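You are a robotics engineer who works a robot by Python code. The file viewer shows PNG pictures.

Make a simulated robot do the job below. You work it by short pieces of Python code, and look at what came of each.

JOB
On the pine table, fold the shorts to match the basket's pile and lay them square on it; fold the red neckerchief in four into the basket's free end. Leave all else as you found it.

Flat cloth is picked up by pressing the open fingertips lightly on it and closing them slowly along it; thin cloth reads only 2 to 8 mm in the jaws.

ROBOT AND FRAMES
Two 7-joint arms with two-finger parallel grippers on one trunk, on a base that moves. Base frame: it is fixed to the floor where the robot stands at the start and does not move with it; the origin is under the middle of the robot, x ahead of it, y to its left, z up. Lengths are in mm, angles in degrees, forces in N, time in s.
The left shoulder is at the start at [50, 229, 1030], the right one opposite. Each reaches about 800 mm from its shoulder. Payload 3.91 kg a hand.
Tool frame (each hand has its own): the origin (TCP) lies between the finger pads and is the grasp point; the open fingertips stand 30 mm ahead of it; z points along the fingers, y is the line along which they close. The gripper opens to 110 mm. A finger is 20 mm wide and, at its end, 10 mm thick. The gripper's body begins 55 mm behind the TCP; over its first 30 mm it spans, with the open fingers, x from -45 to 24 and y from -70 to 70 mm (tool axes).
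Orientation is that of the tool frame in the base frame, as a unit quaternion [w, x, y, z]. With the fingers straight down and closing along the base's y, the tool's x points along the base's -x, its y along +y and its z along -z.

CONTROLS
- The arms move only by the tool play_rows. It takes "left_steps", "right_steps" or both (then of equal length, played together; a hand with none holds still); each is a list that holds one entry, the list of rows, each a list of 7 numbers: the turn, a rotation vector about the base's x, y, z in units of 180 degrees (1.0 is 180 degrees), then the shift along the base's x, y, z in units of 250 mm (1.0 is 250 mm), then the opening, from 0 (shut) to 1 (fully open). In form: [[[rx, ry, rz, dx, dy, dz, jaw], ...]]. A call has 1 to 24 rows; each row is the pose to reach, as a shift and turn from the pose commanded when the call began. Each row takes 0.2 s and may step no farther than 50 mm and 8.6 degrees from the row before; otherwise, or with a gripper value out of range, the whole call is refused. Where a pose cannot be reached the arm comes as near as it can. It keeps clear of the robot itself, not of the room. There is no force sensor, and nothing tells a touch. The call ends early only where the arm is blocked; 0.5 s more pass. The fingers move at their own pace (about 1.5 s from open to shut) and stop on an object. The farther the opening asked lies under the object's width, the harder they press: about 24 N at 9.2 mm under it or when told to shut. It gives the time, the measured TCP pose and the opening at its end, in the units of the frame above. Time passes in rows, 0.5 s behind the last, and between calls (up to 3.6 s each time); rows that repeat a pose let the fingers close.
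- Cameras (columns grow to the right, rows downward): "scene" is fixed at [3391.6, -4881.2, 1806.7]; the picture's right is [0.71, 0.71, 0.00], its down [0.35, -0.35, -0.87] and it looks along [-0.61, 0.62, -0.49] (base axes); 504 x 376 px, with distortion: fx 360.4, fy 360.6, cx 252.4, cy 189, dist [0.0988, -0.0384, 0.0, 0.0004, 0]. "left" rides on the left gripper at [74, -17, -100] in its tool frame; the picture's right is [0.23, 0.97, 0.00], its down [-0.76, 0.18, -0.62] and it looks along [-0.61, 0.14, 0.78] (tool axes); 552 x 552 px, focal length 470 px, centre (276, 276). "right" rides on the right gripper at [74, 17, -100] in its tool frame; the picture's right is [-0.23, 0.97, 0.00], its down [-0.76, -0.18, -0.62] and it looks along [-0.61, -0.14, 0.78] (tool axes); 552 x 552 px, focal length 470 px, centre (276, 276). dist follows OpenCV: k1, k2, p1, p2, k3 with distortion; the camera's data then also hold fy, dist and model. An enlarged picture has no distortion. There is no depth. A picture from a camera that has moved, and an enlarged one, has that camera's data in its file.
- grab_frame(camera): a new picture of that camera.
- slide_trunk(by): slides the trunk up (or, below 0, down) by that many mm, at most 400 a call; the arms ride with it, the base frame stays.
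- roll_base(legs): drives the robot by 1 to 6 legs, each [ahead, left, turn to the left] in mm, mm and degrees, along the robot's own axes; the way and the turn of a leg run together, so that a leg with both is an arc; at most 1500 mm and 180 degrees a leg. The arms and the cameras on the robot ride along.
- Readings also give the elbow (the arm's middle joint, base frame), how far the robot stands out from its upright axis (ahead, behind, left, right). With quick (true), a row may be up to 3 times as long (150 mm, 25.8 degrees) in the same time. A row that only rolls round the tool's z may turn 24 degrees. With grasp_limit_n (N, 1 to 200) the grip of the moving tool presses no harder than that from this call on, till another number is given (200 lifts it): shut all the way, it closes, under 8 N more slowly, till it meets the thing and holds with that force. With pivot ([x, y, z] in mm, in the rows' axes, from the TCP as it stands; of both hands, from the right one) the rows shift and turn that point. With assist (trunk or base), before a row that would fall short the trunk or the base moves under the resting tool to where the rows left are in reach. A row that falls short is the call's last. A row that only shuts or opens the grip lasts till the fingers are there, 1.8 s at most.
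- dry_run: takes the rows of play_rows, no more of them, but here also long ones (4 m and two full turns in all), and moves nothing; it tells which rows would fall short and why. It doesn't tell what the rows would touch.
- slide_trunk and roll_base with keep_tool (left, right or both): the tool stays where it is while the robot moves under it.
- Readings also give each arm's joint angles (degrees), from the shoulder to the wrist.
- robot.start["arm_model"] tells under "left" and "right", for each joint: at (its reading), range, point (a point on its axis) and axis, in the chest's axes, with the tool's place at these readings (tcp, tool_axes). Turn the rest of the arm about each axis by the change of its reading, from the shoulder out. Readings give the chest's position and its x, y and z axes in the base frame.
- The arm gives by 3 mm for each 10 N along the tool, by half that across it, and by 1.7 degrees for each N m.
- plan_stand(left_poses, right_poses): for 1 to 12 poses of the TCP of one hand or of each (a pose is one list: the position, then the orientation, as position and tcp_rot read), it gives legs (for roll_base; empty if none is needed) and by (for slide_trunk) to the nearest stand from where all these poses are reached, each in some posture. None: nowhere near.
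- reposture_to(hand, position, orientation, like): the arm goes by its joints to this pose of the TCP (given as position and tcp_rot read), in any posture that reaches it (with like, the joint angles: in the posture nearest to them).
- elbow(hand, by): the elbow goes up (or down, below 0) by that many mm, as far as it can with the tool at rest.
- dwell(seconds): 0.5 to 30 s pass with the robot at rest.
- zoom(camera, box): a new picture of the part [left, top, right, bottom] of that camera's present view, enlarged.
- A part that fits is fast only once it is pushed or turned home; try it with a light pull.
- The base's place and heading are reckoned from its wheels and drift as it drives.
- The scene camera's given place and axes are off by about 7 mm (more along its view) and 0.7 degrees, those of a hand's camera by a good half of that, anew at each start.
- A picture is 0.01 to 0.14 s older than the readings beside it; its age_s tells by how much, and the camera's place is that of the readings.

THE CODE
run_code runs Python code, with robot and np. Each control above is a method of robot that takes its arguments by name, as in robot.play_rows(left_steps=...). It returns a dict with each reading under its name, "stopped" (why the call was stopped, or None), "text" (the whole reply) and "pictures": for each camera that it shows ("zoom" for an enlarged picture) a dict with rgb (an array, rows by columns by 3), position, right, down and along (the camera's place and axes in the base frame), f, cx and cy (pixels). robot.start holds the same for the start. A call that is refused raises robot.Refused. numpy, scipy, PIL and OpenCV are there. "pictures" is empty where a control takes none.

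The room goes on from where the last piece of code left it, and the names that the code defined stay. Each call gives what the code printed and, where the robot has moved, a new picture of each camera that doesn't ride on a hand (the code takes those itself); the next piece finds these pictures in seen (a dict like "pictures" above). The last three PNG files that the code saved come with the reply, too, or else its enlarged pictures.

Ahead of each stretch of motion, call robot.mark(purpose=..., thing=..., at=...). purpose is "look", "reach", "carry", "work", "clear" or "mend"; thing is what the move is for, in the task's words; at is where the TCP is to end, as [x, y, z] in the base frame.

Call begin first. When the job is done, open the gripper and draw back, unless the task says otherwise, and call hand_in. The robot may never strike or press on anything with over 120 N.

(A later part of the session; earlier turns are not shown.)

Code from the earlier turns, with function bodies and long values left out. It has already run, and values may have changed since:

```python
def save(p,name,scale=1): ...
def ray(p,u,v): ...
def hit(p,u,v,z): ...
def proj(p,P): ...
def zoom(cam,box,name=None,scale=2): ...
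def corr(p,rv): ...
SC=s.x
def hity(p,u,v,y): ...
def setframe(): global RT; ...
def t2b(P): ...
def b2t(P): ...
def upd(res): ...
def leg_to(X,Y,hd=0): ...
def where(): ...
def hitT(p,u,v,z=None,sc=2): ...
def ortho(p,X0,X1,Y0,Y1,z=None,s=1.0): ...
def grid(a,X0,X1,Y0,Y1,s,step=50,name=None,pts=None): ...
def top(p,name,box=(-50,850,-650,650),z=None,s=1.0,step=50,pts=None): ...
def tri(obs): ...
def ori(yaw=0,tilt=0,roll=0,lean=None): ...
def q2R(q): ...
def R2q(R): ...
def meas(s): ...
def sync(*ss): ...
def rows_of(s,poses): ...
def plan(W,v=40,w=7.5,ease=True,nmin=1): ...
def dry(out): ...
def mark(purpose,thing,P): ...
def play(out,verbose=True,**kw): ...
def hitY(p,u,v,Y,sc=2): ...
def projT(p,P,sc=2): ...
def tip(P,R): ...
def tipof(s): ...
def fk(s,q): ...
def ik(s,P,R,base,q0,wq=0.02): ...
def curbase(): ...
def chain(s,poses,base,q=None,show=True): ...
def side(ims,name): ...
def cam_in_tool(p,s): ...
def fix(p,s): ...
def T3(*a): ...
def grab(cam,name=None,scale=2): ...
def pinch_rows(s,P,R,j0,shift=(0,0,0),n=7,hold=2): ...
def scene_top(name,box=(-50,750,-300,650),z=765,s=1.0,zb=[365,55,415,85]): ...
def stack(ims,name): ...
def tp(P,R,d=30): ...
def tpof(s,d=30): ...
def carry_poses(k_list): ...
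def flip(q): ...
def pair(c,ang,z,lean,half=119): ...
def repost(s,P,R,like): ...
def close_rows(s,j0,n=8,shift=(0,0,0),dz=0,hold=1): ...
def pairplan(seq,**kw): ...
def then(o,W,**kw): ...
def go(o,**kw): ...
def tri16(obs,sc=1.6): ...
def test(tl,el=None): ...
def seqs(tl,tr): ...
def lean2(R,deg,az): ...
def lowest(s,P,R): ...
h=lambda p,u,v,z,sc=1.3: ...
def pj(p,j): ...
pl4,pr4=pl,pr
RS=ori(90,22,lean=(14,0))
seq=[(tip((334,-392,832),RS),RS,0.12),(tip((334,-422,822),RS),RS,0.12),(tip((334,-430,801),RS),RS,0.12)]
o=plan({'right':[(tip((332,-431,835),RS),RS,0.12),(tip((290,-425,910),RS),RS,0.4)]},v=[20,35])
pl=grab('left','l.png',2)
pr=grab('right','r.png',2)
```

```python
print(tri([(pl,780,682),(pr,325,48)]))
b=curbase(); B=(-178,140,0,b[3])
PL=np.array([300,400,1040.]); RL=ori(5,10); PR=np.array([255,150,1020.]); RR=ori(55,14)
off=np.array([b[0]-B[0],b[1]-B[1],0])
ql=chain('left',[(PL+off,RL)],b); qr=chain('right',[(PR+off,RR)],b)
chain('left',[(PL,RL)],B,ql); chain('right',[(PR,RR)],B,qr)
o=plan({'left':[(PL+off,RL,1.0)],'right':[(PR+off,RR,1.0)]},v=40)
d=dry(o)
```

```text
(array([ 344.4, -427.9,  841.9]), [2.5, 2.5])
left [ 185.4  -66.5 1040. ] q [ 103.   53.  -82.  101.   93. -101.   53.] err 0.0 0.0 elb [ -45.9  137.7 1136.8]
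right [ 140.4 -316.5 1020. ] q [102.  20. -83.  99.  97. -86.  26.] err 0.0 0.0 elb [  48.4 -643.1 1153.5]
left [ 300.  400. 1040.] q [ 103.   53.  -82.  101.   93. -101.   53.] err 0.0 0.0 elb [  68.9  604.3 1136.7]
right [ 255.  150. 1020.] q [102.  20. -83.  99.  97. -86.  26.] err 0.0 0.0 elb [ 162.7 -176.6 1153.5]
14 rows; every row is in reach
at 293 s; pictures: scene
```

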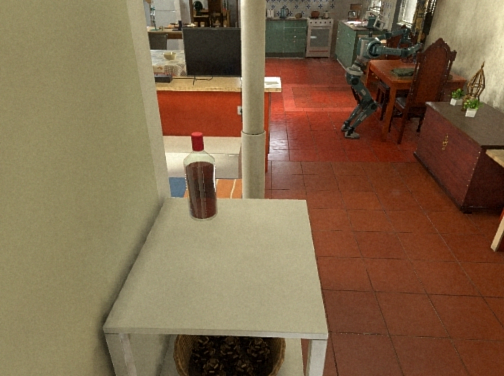

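```python
mark('reach','red neckerchief',PL)
r=play(o)
r=upd(robot.roll_base(legs=[leg_to(B[0],B[1],0)])); print(r['stopped']); sync(); where()
pl=grab('left','l.png',2); pr=grab('right','r.png',2)
z=zoom('scene',[355,22,435,82],'z.png',2)
```

```text
left [ 184.8  -67.  1040.2] err [-0.6 -0.5  0.2] rot 0.1 w 110.0 j [103.8, 52.1, -82.9, 99.8, 93.6, -100.2, 52.9] elb [ -48.5  137.2 1140. ]
right [ 140.  -316.3 1019.6] err [-0.4  0.2 -0.4] rot 0.4 w 108.0 j [100.7, 20.3, -81.6, 98.9, 96.1, -87.4, 25.1] elb [  47.3 -642.  1147.1]
None
base T [-183.1  141.5    0. ] hd 0.5 chest z 1088.8 stands [520.0, 300.0, 520.0, 380.0] t 301.3
left [ 296.9  401.9 1040.4] w 110.0 j [103.8, 52.0, -82.9, 99.8, 93.6, -100.2, 52.8] elb [  63.   605.2 1140. ]
right [ 252.7  152.1 1019.8] w 108.0 j [100.7, 20.2, -81.6, 98.9, 96.1, -87.5, 25.0] elb [ 160.7 -173.2 1147. ]
at 301 s; pictures: scene, l.png, r.png, z.png
```

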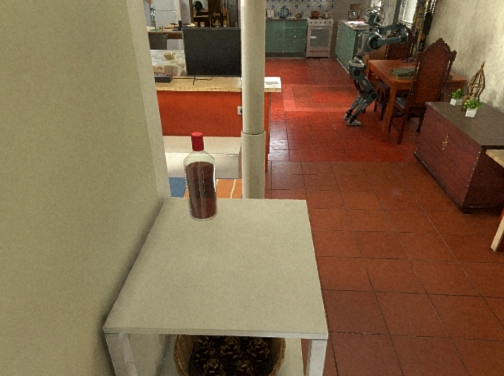

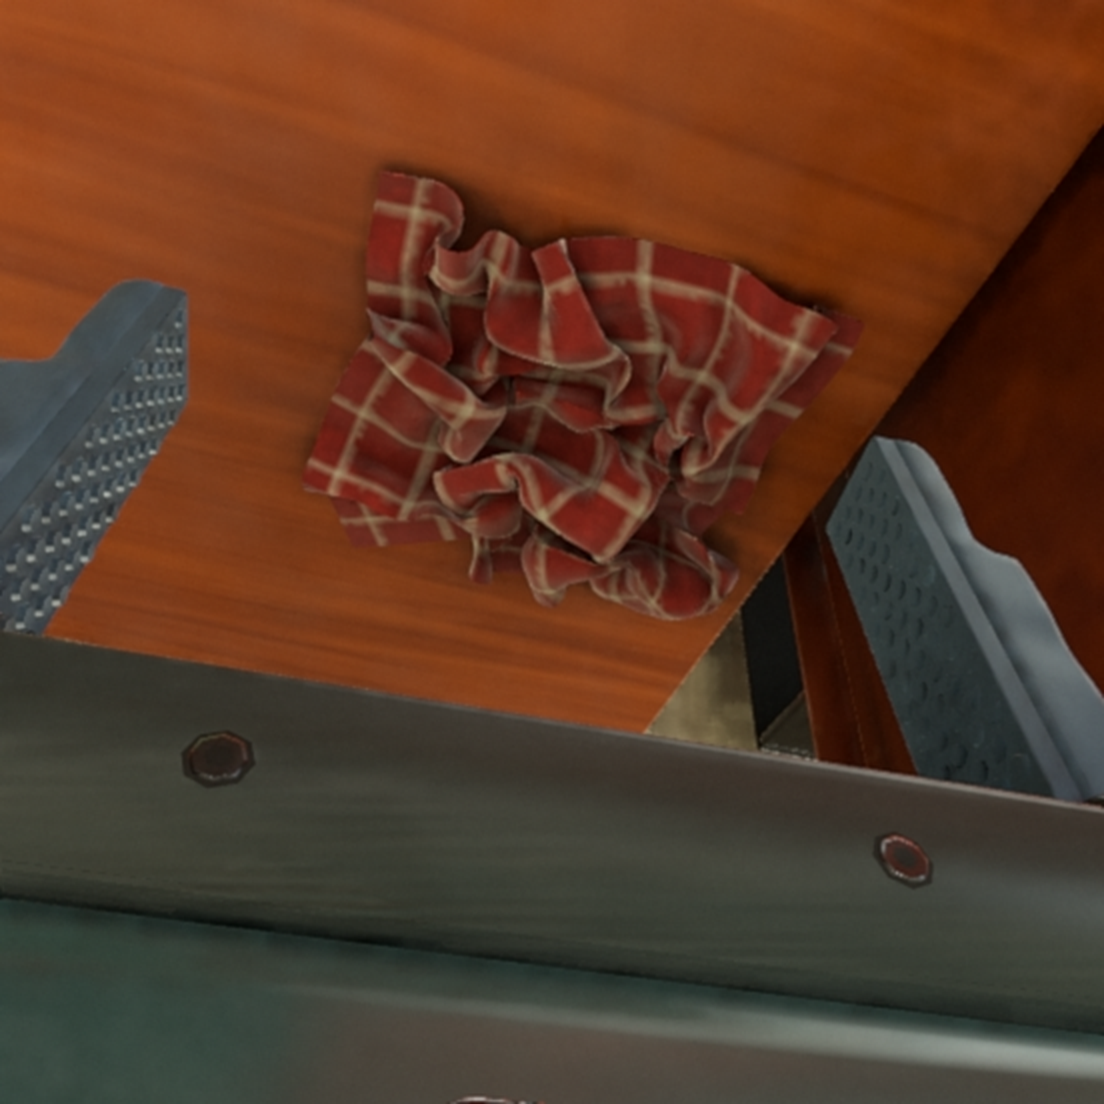

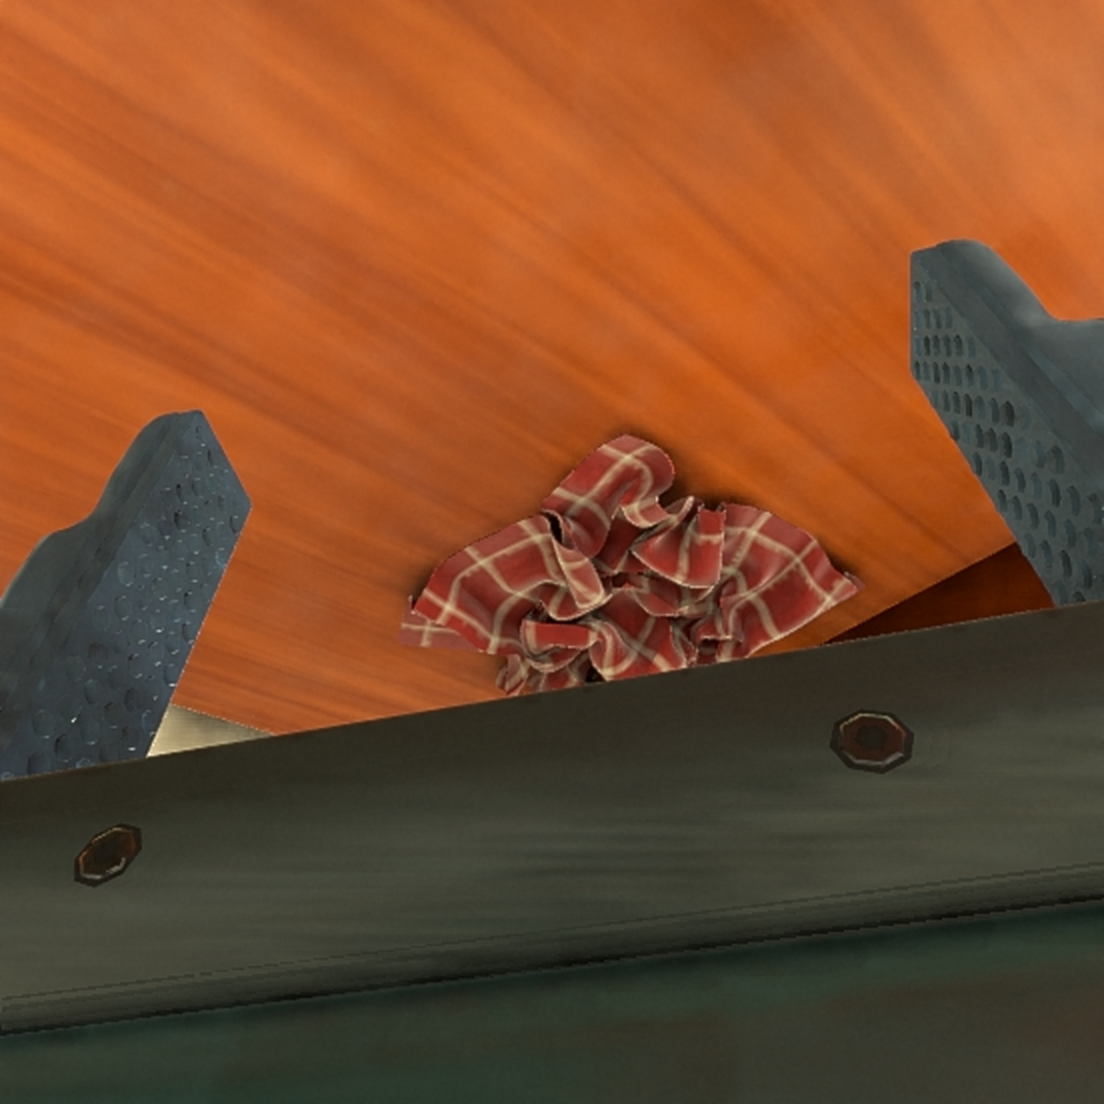

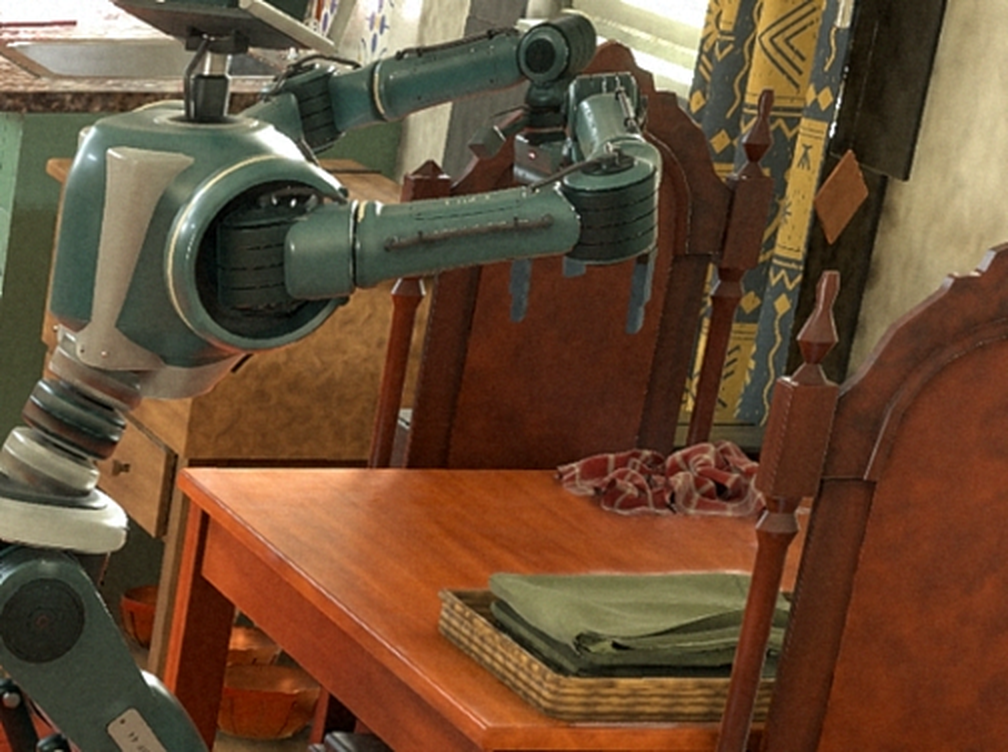

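```python
pl5,pr5=pl,pr
za=fix(zoom('left',[140,55,440,355],'za.png',2),'left') if 0 else zoom('left',[140,45,440,345],'za.png',2)
zb=zoom('left',[330,110,450,230],'zb.png',2)
zc=zoom('right',[190,190,440,360],'zc.png',2)
```

```text
at 301 s; pictures: za.png, zb.png, zc.png
```

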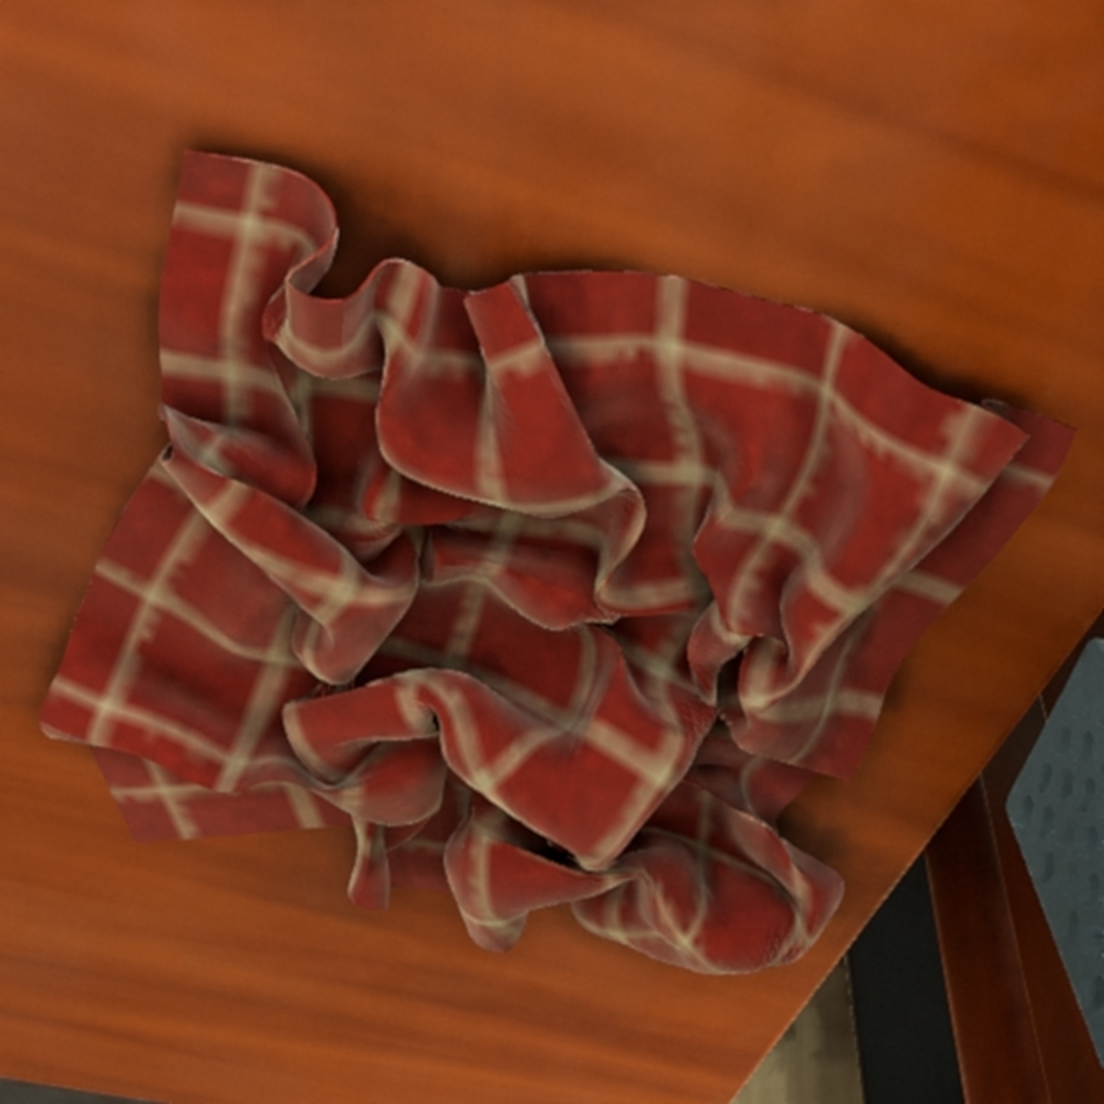

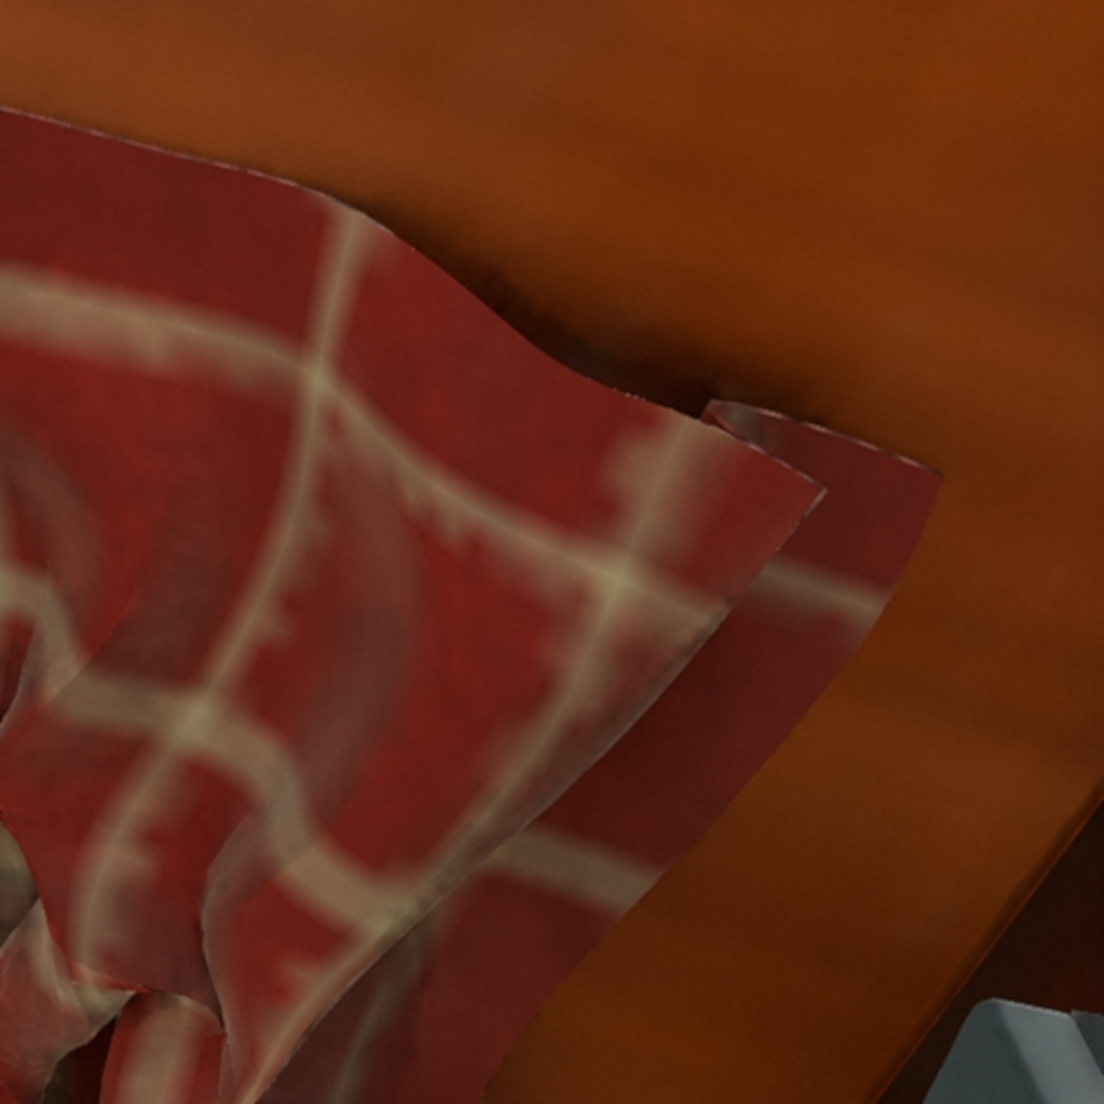

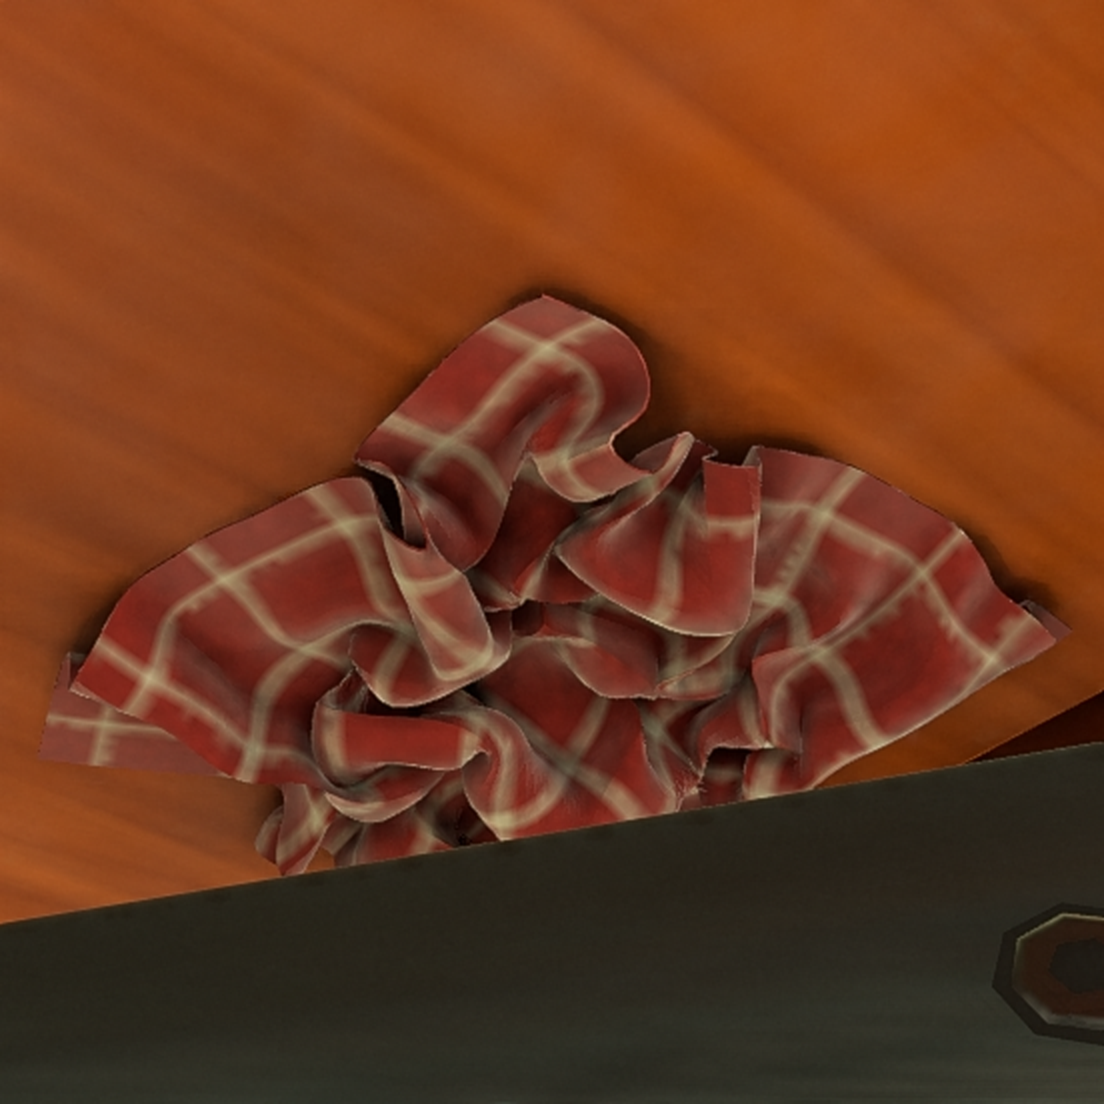

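```python
def A2(u,v): return (2*(140+u*300/1104),2*(45+v*300/1104))
H,Wd=zc['rgb'].shape[:2]; print(H,Wd,zc['f'],zc['cx'],zc['cy'])
def C2(u,v): return (2*(190+u*250/1104),2*(275-125+v*250/1104))
pairs={'B':((188,151),(545,295)),'B11':((250,222),(545,348)),'B12':((232,372),(452,441)),'B01':((175,212),(488,320)),'B02':((162,362),(390,420)),'A':((1076,430),(1070,630)),'pleat top':((1028,436),(1055,640)),'pleat low':((985,402),(1022,603)),
'e6':((674,277),(855,472)),'e7':((842,323),(965,535)),'g6':((672,352),(818,512)),'g7':((825,392),(922,575)),'g8':((945,472),(990,665)),'C':((133,840),(40,758)),'C11':((167,793),(103,728))}
PT={}
for n,(a,c) in pairs.items():
    PT[n]=tri([(pl,*A2(*a)),(pr,*C2(*c))]); print(n,PT[n],hitT(pl,*A2(*a),763))
top(pl,'tl.png',box=(330,730,280,700),z=770,s=2.5,step=50)
```

```text
552 552 1037.5 189.9 278.2
B (array([399. , 355.1, 770.3]), [3.5, 3.5]) [406.9 354.2 763. ]
B11 (array([413.3, 371.1, 766.2]), [3.2, 3.2]) [418.8 370.7 763. ]
B12 (array([449.9, 375.2, 769.2]), [4.1, 4.1]) [459.1 374.8 763. ]
B01 (array([416.3, 354.6, 765.6]), [3.8, 3.8]) [422.2 354.  763. ]
B02 (array([454.1, 358.7, 768.2]), [3.7, 3.7]) [462.1 358.  763. ]
A (array([398.3, 572.9, 767.2]), [3.1, 3.1]) [404.1 575.6 763. ]
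pleat top (array([396.9, 556.9, 778.8]), [3.5, 3.5]) [409.6 565.5 763. ]
pleat low (array([398.1, 547.5, 769. ]), [2.8, 2.8]) [404.5 550.7 763. ]
e6 (array([393.9, 465.7, 767. ]), [2.8, 2.8]) [399.1 466.8 763. ]
e7 (array([388.9, 505.1, 771.6]), [3.1, 3.1]) [396.8 508.4 763. ]
g6 (array([411.6, 472.9, 766.1]), [3.5, 3.5]) [417.5 473.9 763. ]
g7 (array([405.8, 509.1, 773. ]), [3.2, 3.2]) [415.1 513.  763. ]
g8 (array([408.5, 539.8, 787.4]), [2.6, 2.6]) [426.1 551.7 763. ]
C (array([628. , 379.9, 769. ]), [3.4, 3.4]) [640.4 379.6 763. ]
C11 (array([605.5, 386.2, 767.2]), [3.0, 3.0]) [614.6 386.1 763. ]
at 301 s; pictures: tl.png
```

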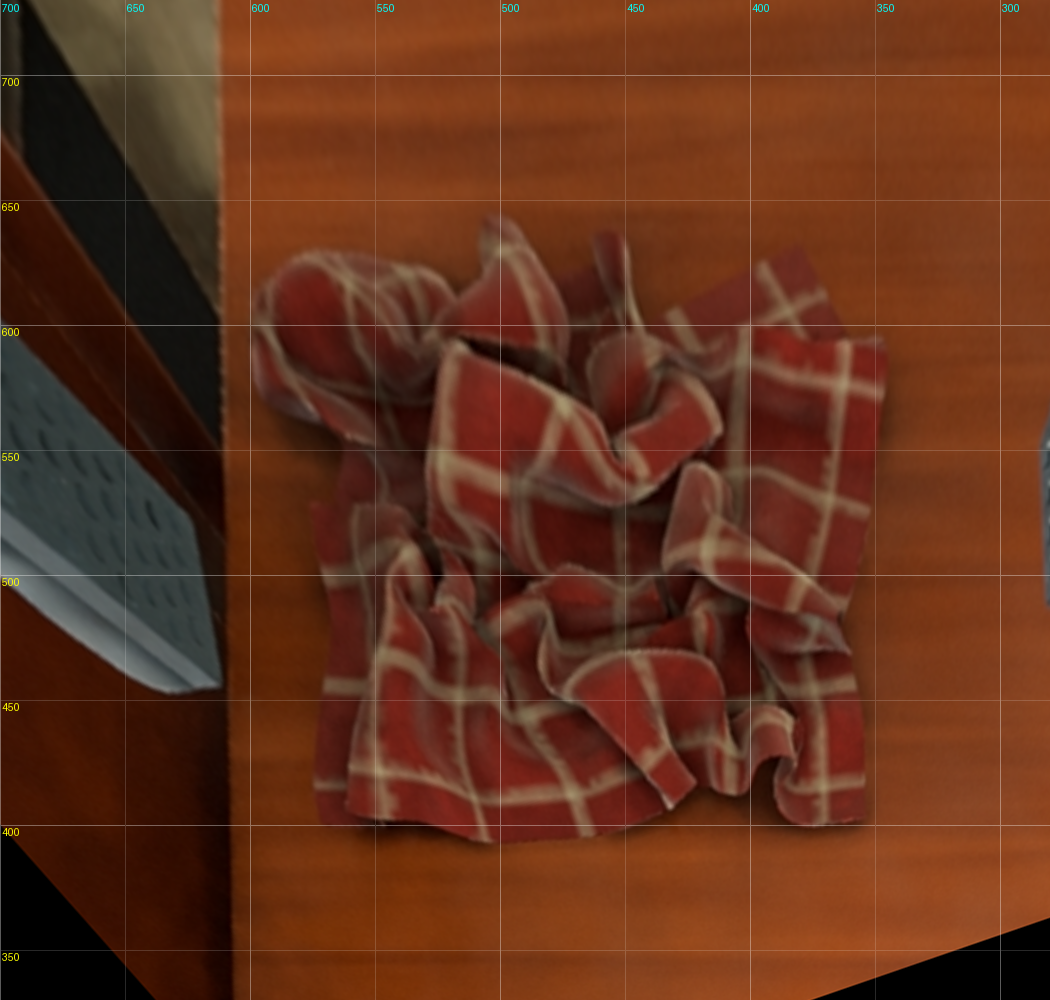

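```python
b=curbase()
for yaw,t in [(80,46),(75,44),(70,42),(65,40)]:
    R=ori(yaw,t); P=tip((424,366,761),R)
    print(yaw,t,lowest('right',P,R)); chain('right',[(P+[0,0,60],R),(P,R)],b)
    o=plan({'right':[(P+[-20,-20,80],R,0.3),(P,R,0.3)]}); d=dry(o)
```

```text
80 46 (array([480.6, 284.1, 810. ]), array([401.1, 230.4, 779.8]))
right [421.5 351.6 849. ] q [ 78. -23. -87.  12. 120. -51. -61.] err 6.9 0.7 elb [ 139.4   54.8 1032.5]
right [421.5 351.6 789. ] q [ 72. -23. -90.  11. 122. -46. -66.] err 17.6 1.6 elb [ 131.9   54.8 1003.9]
11 rows; right hand would fall short: row 10, 11 (row 10: joint 2 at its end (1 is at the shoulder); short by 26.0 mm and 0.0 degrees; the last pose is in reach with the trunk moved by -150.0 mm; with assist the robot looks for a place from which the rows are in reach)
75 44 (array([473.7, 281.1, 812.4]), array([389.6, 233.6, 784.6]))
right [420.5 352.8 849.5] q [ 78. -23. -86.  15. 112. -49. -51.] err 2.3 0.2 elb [ 139.7   54.8 1033.6]
right [420.5 352.8 789.5] q [ 72. -23. -90.  13. 116. -43. -56.] err 12.7 1.1 elb [ 132.2   54.8 1004.9]
11 rows; right hand would fall short: row 10, 11 (row 10: joint 2 at its end (1 is at the shoulder); short by 14.0 mm and 0.0 degrees; the last pose is in reach with the trunk moved by -100.0 mm; with assist the robot looks for a place from which the rows are in reach)
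70 42 (array([466.8, 278.8, 814.8]), array([378.5, 238. , 789.4]))
right [419.7 354.1 850. ] q [ 77. -22. -79.  19.  96. -48. -40.] err 0.1 0.0 elb [ 140.5   51.9 1030.2]
right [419.7 354.1 790. ] q [ 73. -23. -89.  16. 107. -42. -45.] err 9.5 0.8 elb [ 132.5   54.8 1005.8]
11 rows; right hand would fall short: row 10, 11 (row 10: joint 2 at its end (1 is at the shoulder); short by 5.0 mm and 0.0 degrees; the last pose is in reach with the trunk moved by -50.0 mm; with assist the robot looks for a place from which the rows are in reach)
65 40 (array([332.9, 336.3, 817.1]), array([367.9, 243.4, 794.1]))
right [419.1 355.5 850.4] q [ 78. -22. -83.  23.  92. -47. -28.] err 0.1 0.0 elb [ 142.8   48.2 1032.1]
right [419.1 355.5 790.4] q [ 73. -23. -90.  18.  99. -41. -34.] err 8.0 0.6 elb [ 132.9   54.8 1007. ]
11 rows; right hand would fall short: row 11 (row 11: joint 2 at its end (1 is at the shoulder); short by 18.0 mm and 0.0 degrees; the last pose is in reach with the trunk moved by -50.0 mm; with assist the robot looks for a place from which the rows are in reach)
at 301 s; pictures: scene
```

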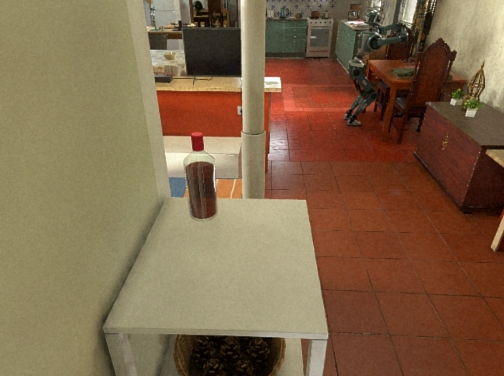

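```python
b=curbase(); B=(-174,252,0,b[3]); off=np.array([b[0]-B[0],b[1]-B[1],0])
RB=ori(86,32); PB=tip((424,366,761),RB)
RL=ori(-90,0,lean=(8,0)); PL=np.array([420,490,1000.])
PR=PB+[-15,-15,95]
ql=chain('left',[(PL+off,RL)],b); qr=chain('right',[(PR+off,RB)],b)
chain('left',[(PL,RL)],B,ql); chain('right',[(PR,RB),(PB,RB)],B,qr)
o=plan({'left':[(PL+off,RL,0.5)],'right':[(PR+off,RB,0.5)]},v=40)
d=dry(o)
```

```text
left [ 410.9  379.5 1000. ] q [ 99.  34. -87.  68.  89. -94. -56.] err 0.0 0.0 elb [ 129.3  528.4 1131.9]
right [399.4 233.1 886.7] q [ 80.   2. -79.  50.  97. -68. -42.] err 0.0 0.0 elb [ 175.7  -75.7 1041.2]
left [ 420.  490. 1000.] q [ 99.  35. -87.  68.  89. -94. -56.] err 0.0 0.0 elb [ 139.3  640.3 1131.6]
right [408.5 343.6 886.7] q [ 81.   1. -79.  49.  97. -68. -43.] err 0.0 0.0 elb [ 182.7   37.  1041.6]
right [423.5 358.6 791.7] q [ 73. -11. -78.  24.  97. -62. -60.] err 0.0 0.0 elb [ 164.7  102.7 1006.4]
14 rows; every row is in reach
at 301 s; pictures: scene
```

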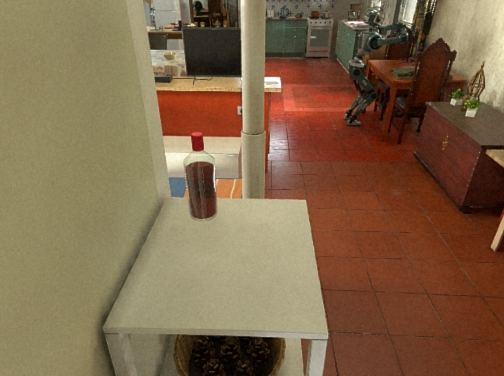

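```python
zs=corr(z,SC)
for Y in (650,700,750,800):
    print(Y,'far knob',hitY(zs,728,295,Y),'far low',hitY(zs,695,442,Y),'near top',hitY(zs,428,163,Y),'near knob',hitY(zs,408,292,Y),'near low',hitY(zs,378,462,Y))
    print('   left cam post',hitY(pl,800,545,Y),hitY(pl,835,755,Y))
for P,R in [((450,455,1000),ori(-90,0)),((455,440,990),ori(-90,0)),((470,450,990),ori(-90,0,lean=(4,0)))]:
    chain('left',[(P,R)],B,ql)
```

```text
650 far knob [610.1 650.  936.2] far low [604.9 650.  776. ] near top [ 246.9  650.  1078.9] near knob [247.8 650.  942. ] near low [244.7 650.  756.1]
   left cam post [583.9 650.  722.4] [586.2 650.  871.4]
700 far knob [629.2 700.  928.4] far low [623.9 700.  766.8] near top [ 262.8  700.  1072.4] near knob [263.7 700.  934.3] near low [260.6 700.  746.8]
   left cam post [653.  700.  647.7] [655.8 700.  823.9]
750 far knob [648.3 750.  920.7] far low [643.  750.  757.6] near top [ 278.7  750.  1065.9] near knob [279.6 750.  926.6] near low [276.5 750.  737.4]
   left cam post [722.2 750.  572.9] [725.4 750.  776.5]
800 far knob [667.4 800.  912.9] far low [662.1 800.  748.4] near top [ 294.6  800.  1059.4] near knob [295.5 800.  918.9] near low [292.3 800.  728.1]
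   left cam post [791.4 800.  498.1] [795.1 800.  729. ]
left [ 450  455 1000] q [  99.   18.  -87.   42.   92. -100.  -66.] err 0.0 0.0 elb [ 172.9  559.  1136.5]
left [455 440 990] q [ 98.  15. -87.  40.  91. -99. -66.] err 0.0 0.0 elb [ 177.1  544.4 1132.1]
left [470 450 990] q [ 98.  16. -87.  39.  90. -95. -67.] err 0.0 0.0 elb [ 176.3  547.8 1132. ]
at 301 s; pictures: none, as the robot has not moved
```

```python
RL=ori(-90,0,lean=(3,0)); PL=np.array([430,470,1000.]); PR=PB+[-10,-12,75]
o=plan({'left':[(PL+off,RL,0.4)],'right':[(PR+off,RB,0.4)]},v=40)
mark('reach','red neckerchief',PB)
r=go(o)
r=upd(robot.roll_base(legs=[leg_to(B[0],B[1],0)])); print(r['stopped']); sync(); where()
pl=grab('left','l.png',2); pr=grab('right','r.png',2)
```

```text
14 rows; every row is in reach
left [420.9 359.8 999.8] err [-0.   0.3 -0.2] rot 0.2 w 43.5 j [98.0, 26.3, -84.6, 56.9, 89.6, -98.9, -59.7] elb [ 147.7  492.7 1130. ]
right [404.4 236.1 866.7] err [-0. -0. -0.] rot 0.3 w 44.0 j [78.5, -0.2, -77.7, 46.2, 95.0, -67.0, -45.1] elb [ 173.   -64.1 1029.8]
None
base T [-175.5  250.     0. ] hd -0.1 chest z 1087.8 stands [660.0, 300.0, 410.0, 300.0] t 307.2
left [ 431.1  465.7 1000.3] w 43.5 j [98.0, 26.3, -84.6, 56.9, 89.6, -98.9, -59.7] elb [ 159.1  601.2 1130.1]
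right [413.8 341.5 867.7] w 44.0 j [78.5, -0.1, -77.7, 46.3, 95.0, -67.1, -45.1] elb [ 179.5   43.4 1030. ]
at 307 s; pictures: scene, l.png, r.png
```

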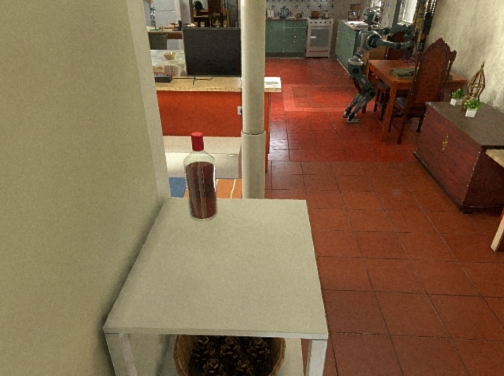

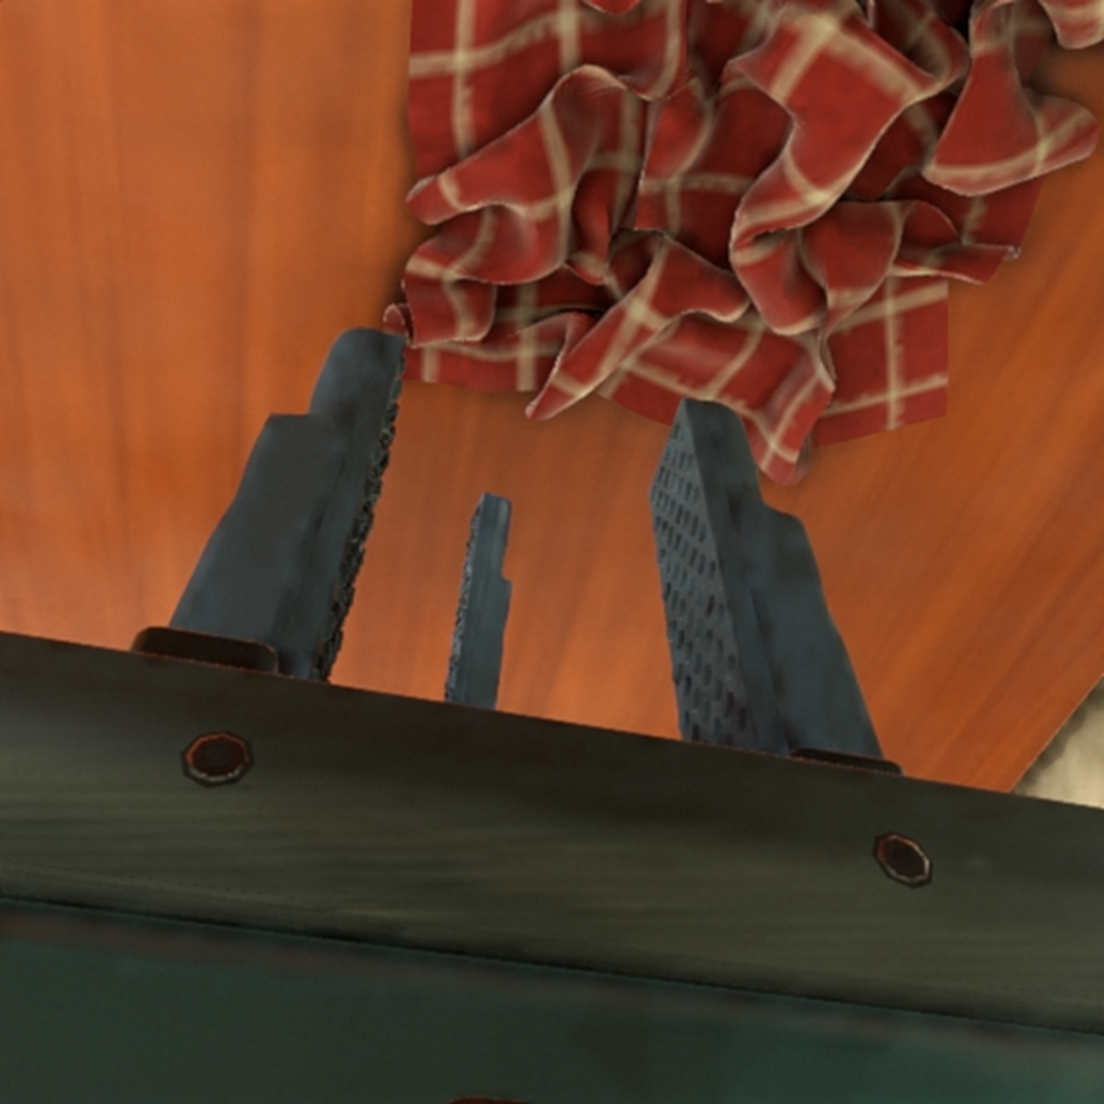

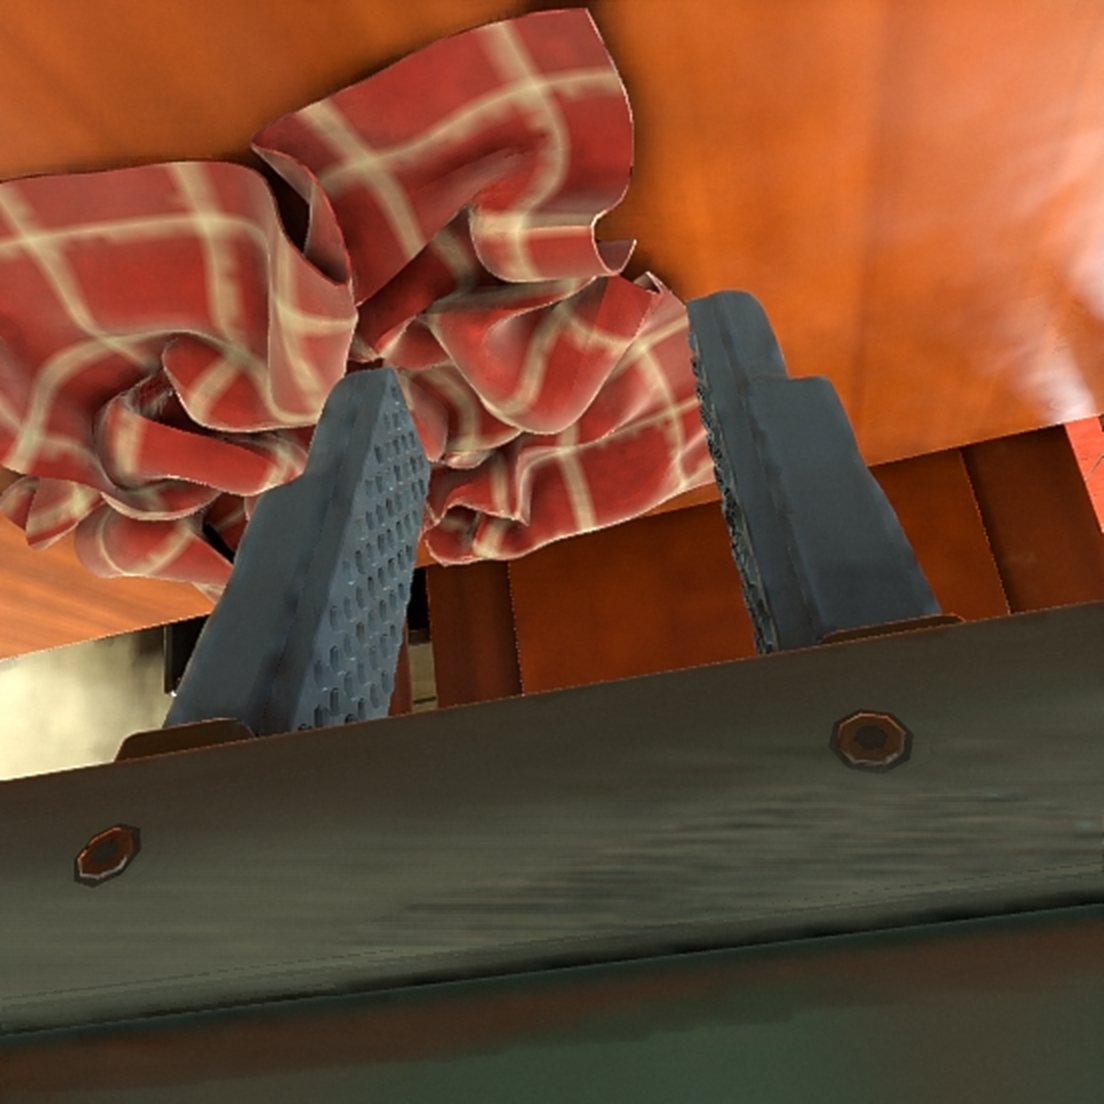

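```python
pl6,pr6=pl,pr
for n,(u,v) in dict(B=(587,9),B11=(538,86),B12=(362,163),B01=(502,24),B02=(312,106),B10=(620,76)).items():
    print(n,hitT(pr,u,v,763),hitT(pr,u,v,768), tri([(pr,u,v),(pr5,*C2(*pairs[n][1]))]) if n in pairs else '')
print(tri([(pr,362,163),(pl,527,352)]),tri([(pr,312,106),(pl,525,390)]),tri([(pr,502,24),(pl,428,380)]))
top(pr,'tr.png',box=(370,520,310,460),z=765,s=6,step=10)
```

```text
B [400.5 362.6 763. ] [400.2 358.3 768. ] (array([400.5, 362. , 762.1]), [1.0, 1.0])
B11 [413.9 376.  763. ] [413.1 371.3 768. ] (array([413.9, 376.3, 760.8]), [1.3, 1.3])
B12 [455.  381.3 763. ] [452.9 376.4 768. ] (array([458.8, 389.9, 752.4]), [1.3, 1.3])
B01 [416.2 359.9 763. ] [415.3 355.7 768. ] (array([416.4, 360.1, 760.1]), [1.7, 1.7])
B02 [457.2 363.8 763. ] [455.  359.5 768. ] (array([460.2, 369.2, 755.3]), [1.0, 1.0])
B10 [397.8 379.8 763. ] [397.5 375.  768. ] 
(array([454.1, 375.9, 768.6]), [1.4, 1.4]) (array([456.6, 359.2, 768.3]), [1.6, 1.6]) (array([417.4, 355.7, 767.9]), [2.1, 2.1])
at 307 s; pictures: tr.png
```

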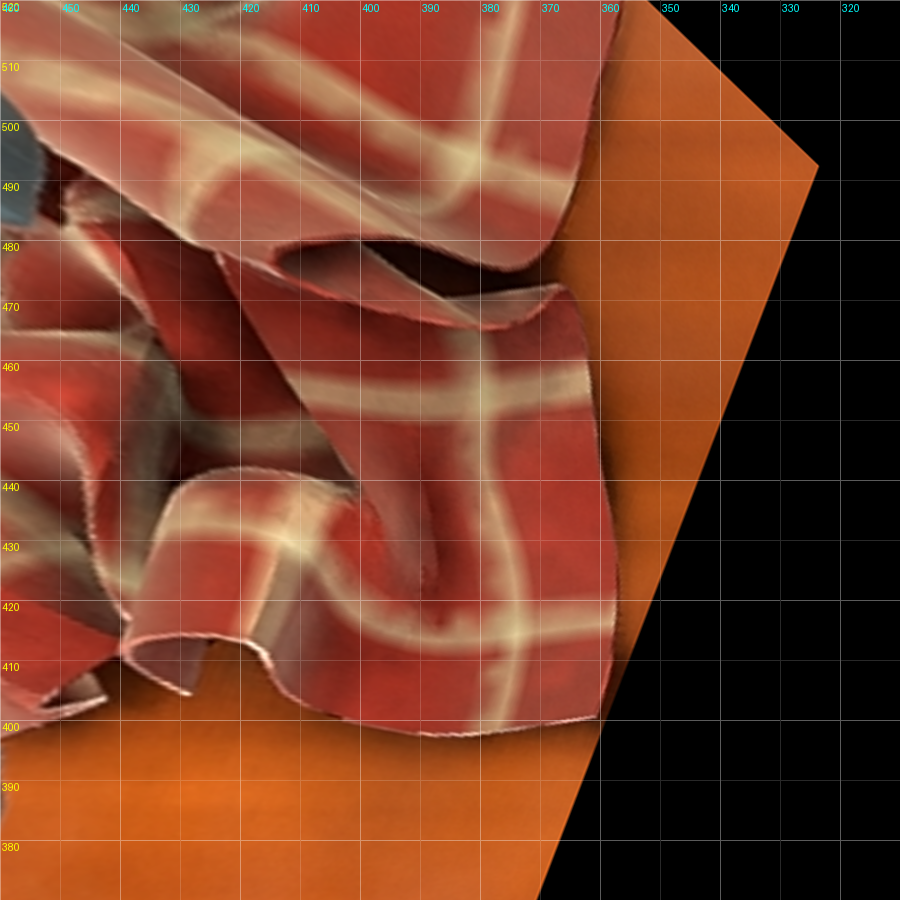

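```python
PB=tip((419,366,760.5),RB); j0=30/110
o=plan({'right':[(PB+[0,0,18],RB,j0),(PB,RB,j0)]},v=[22,7])
r=go(o)
pr=grab('right','r.png',2)
```

```text
7 rows; every row is in reach
right [418.5 359.8 795.3] err [-0.   1.2  4.1] rot 0.4 w 29.8 j [72.4, -8.9, -76.5, 29.9, 93.6, -62.4, -55.8] elb [ 165.9   91.2 1001. ]
at 309 s; pictures: scene, r.png
```

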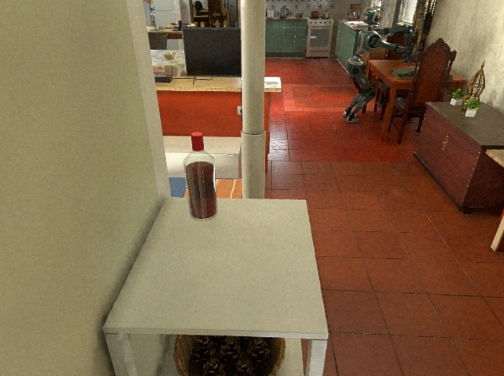

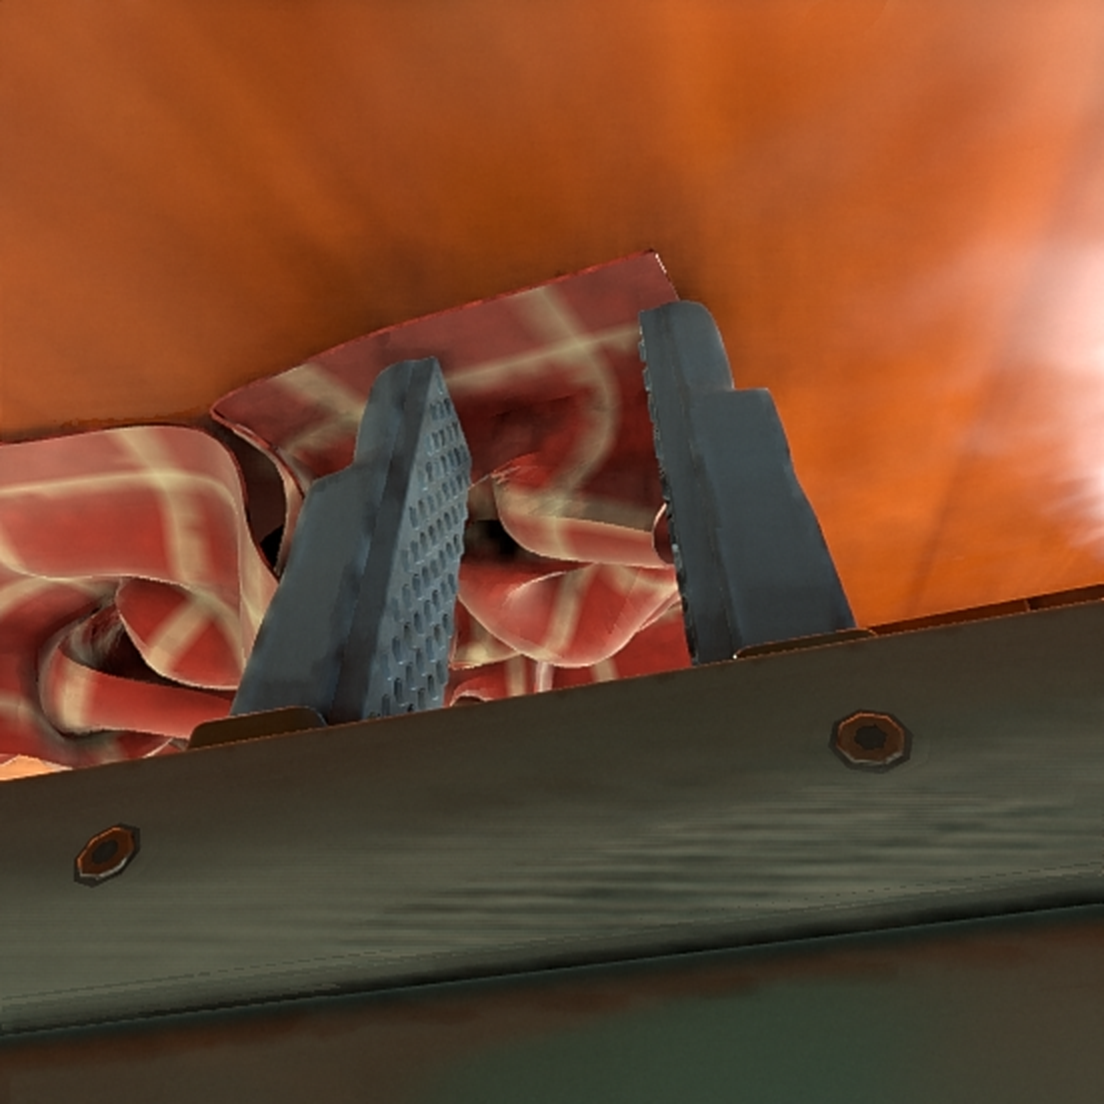

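```python
mark('work','red neckerchief',PB+[0,-10,35])
o={'right':close_rows('right',j0,n=6,shift=(0,0,0),dz=1.2,hold=2)}
o=then(o,{'right':[(PB+[-3,-8,32],RB,0)]},v=14)
r=go(o)
pr=grab('right','r.png',2); pl=grab('left','l.png',2)
```

```text
12 rows; every row is in reach
right [415.7 350.8 823. ] err [ 0.2  0.1 -0.2] rot 0.3 w 1.8 j [73.9, -3.8, -76.0, 39.5, 92.4, -64.5, -50.0] elb [ 172.7   63.8 1006.8]
at 317 s; pictures: scene, r.png, l.png
```

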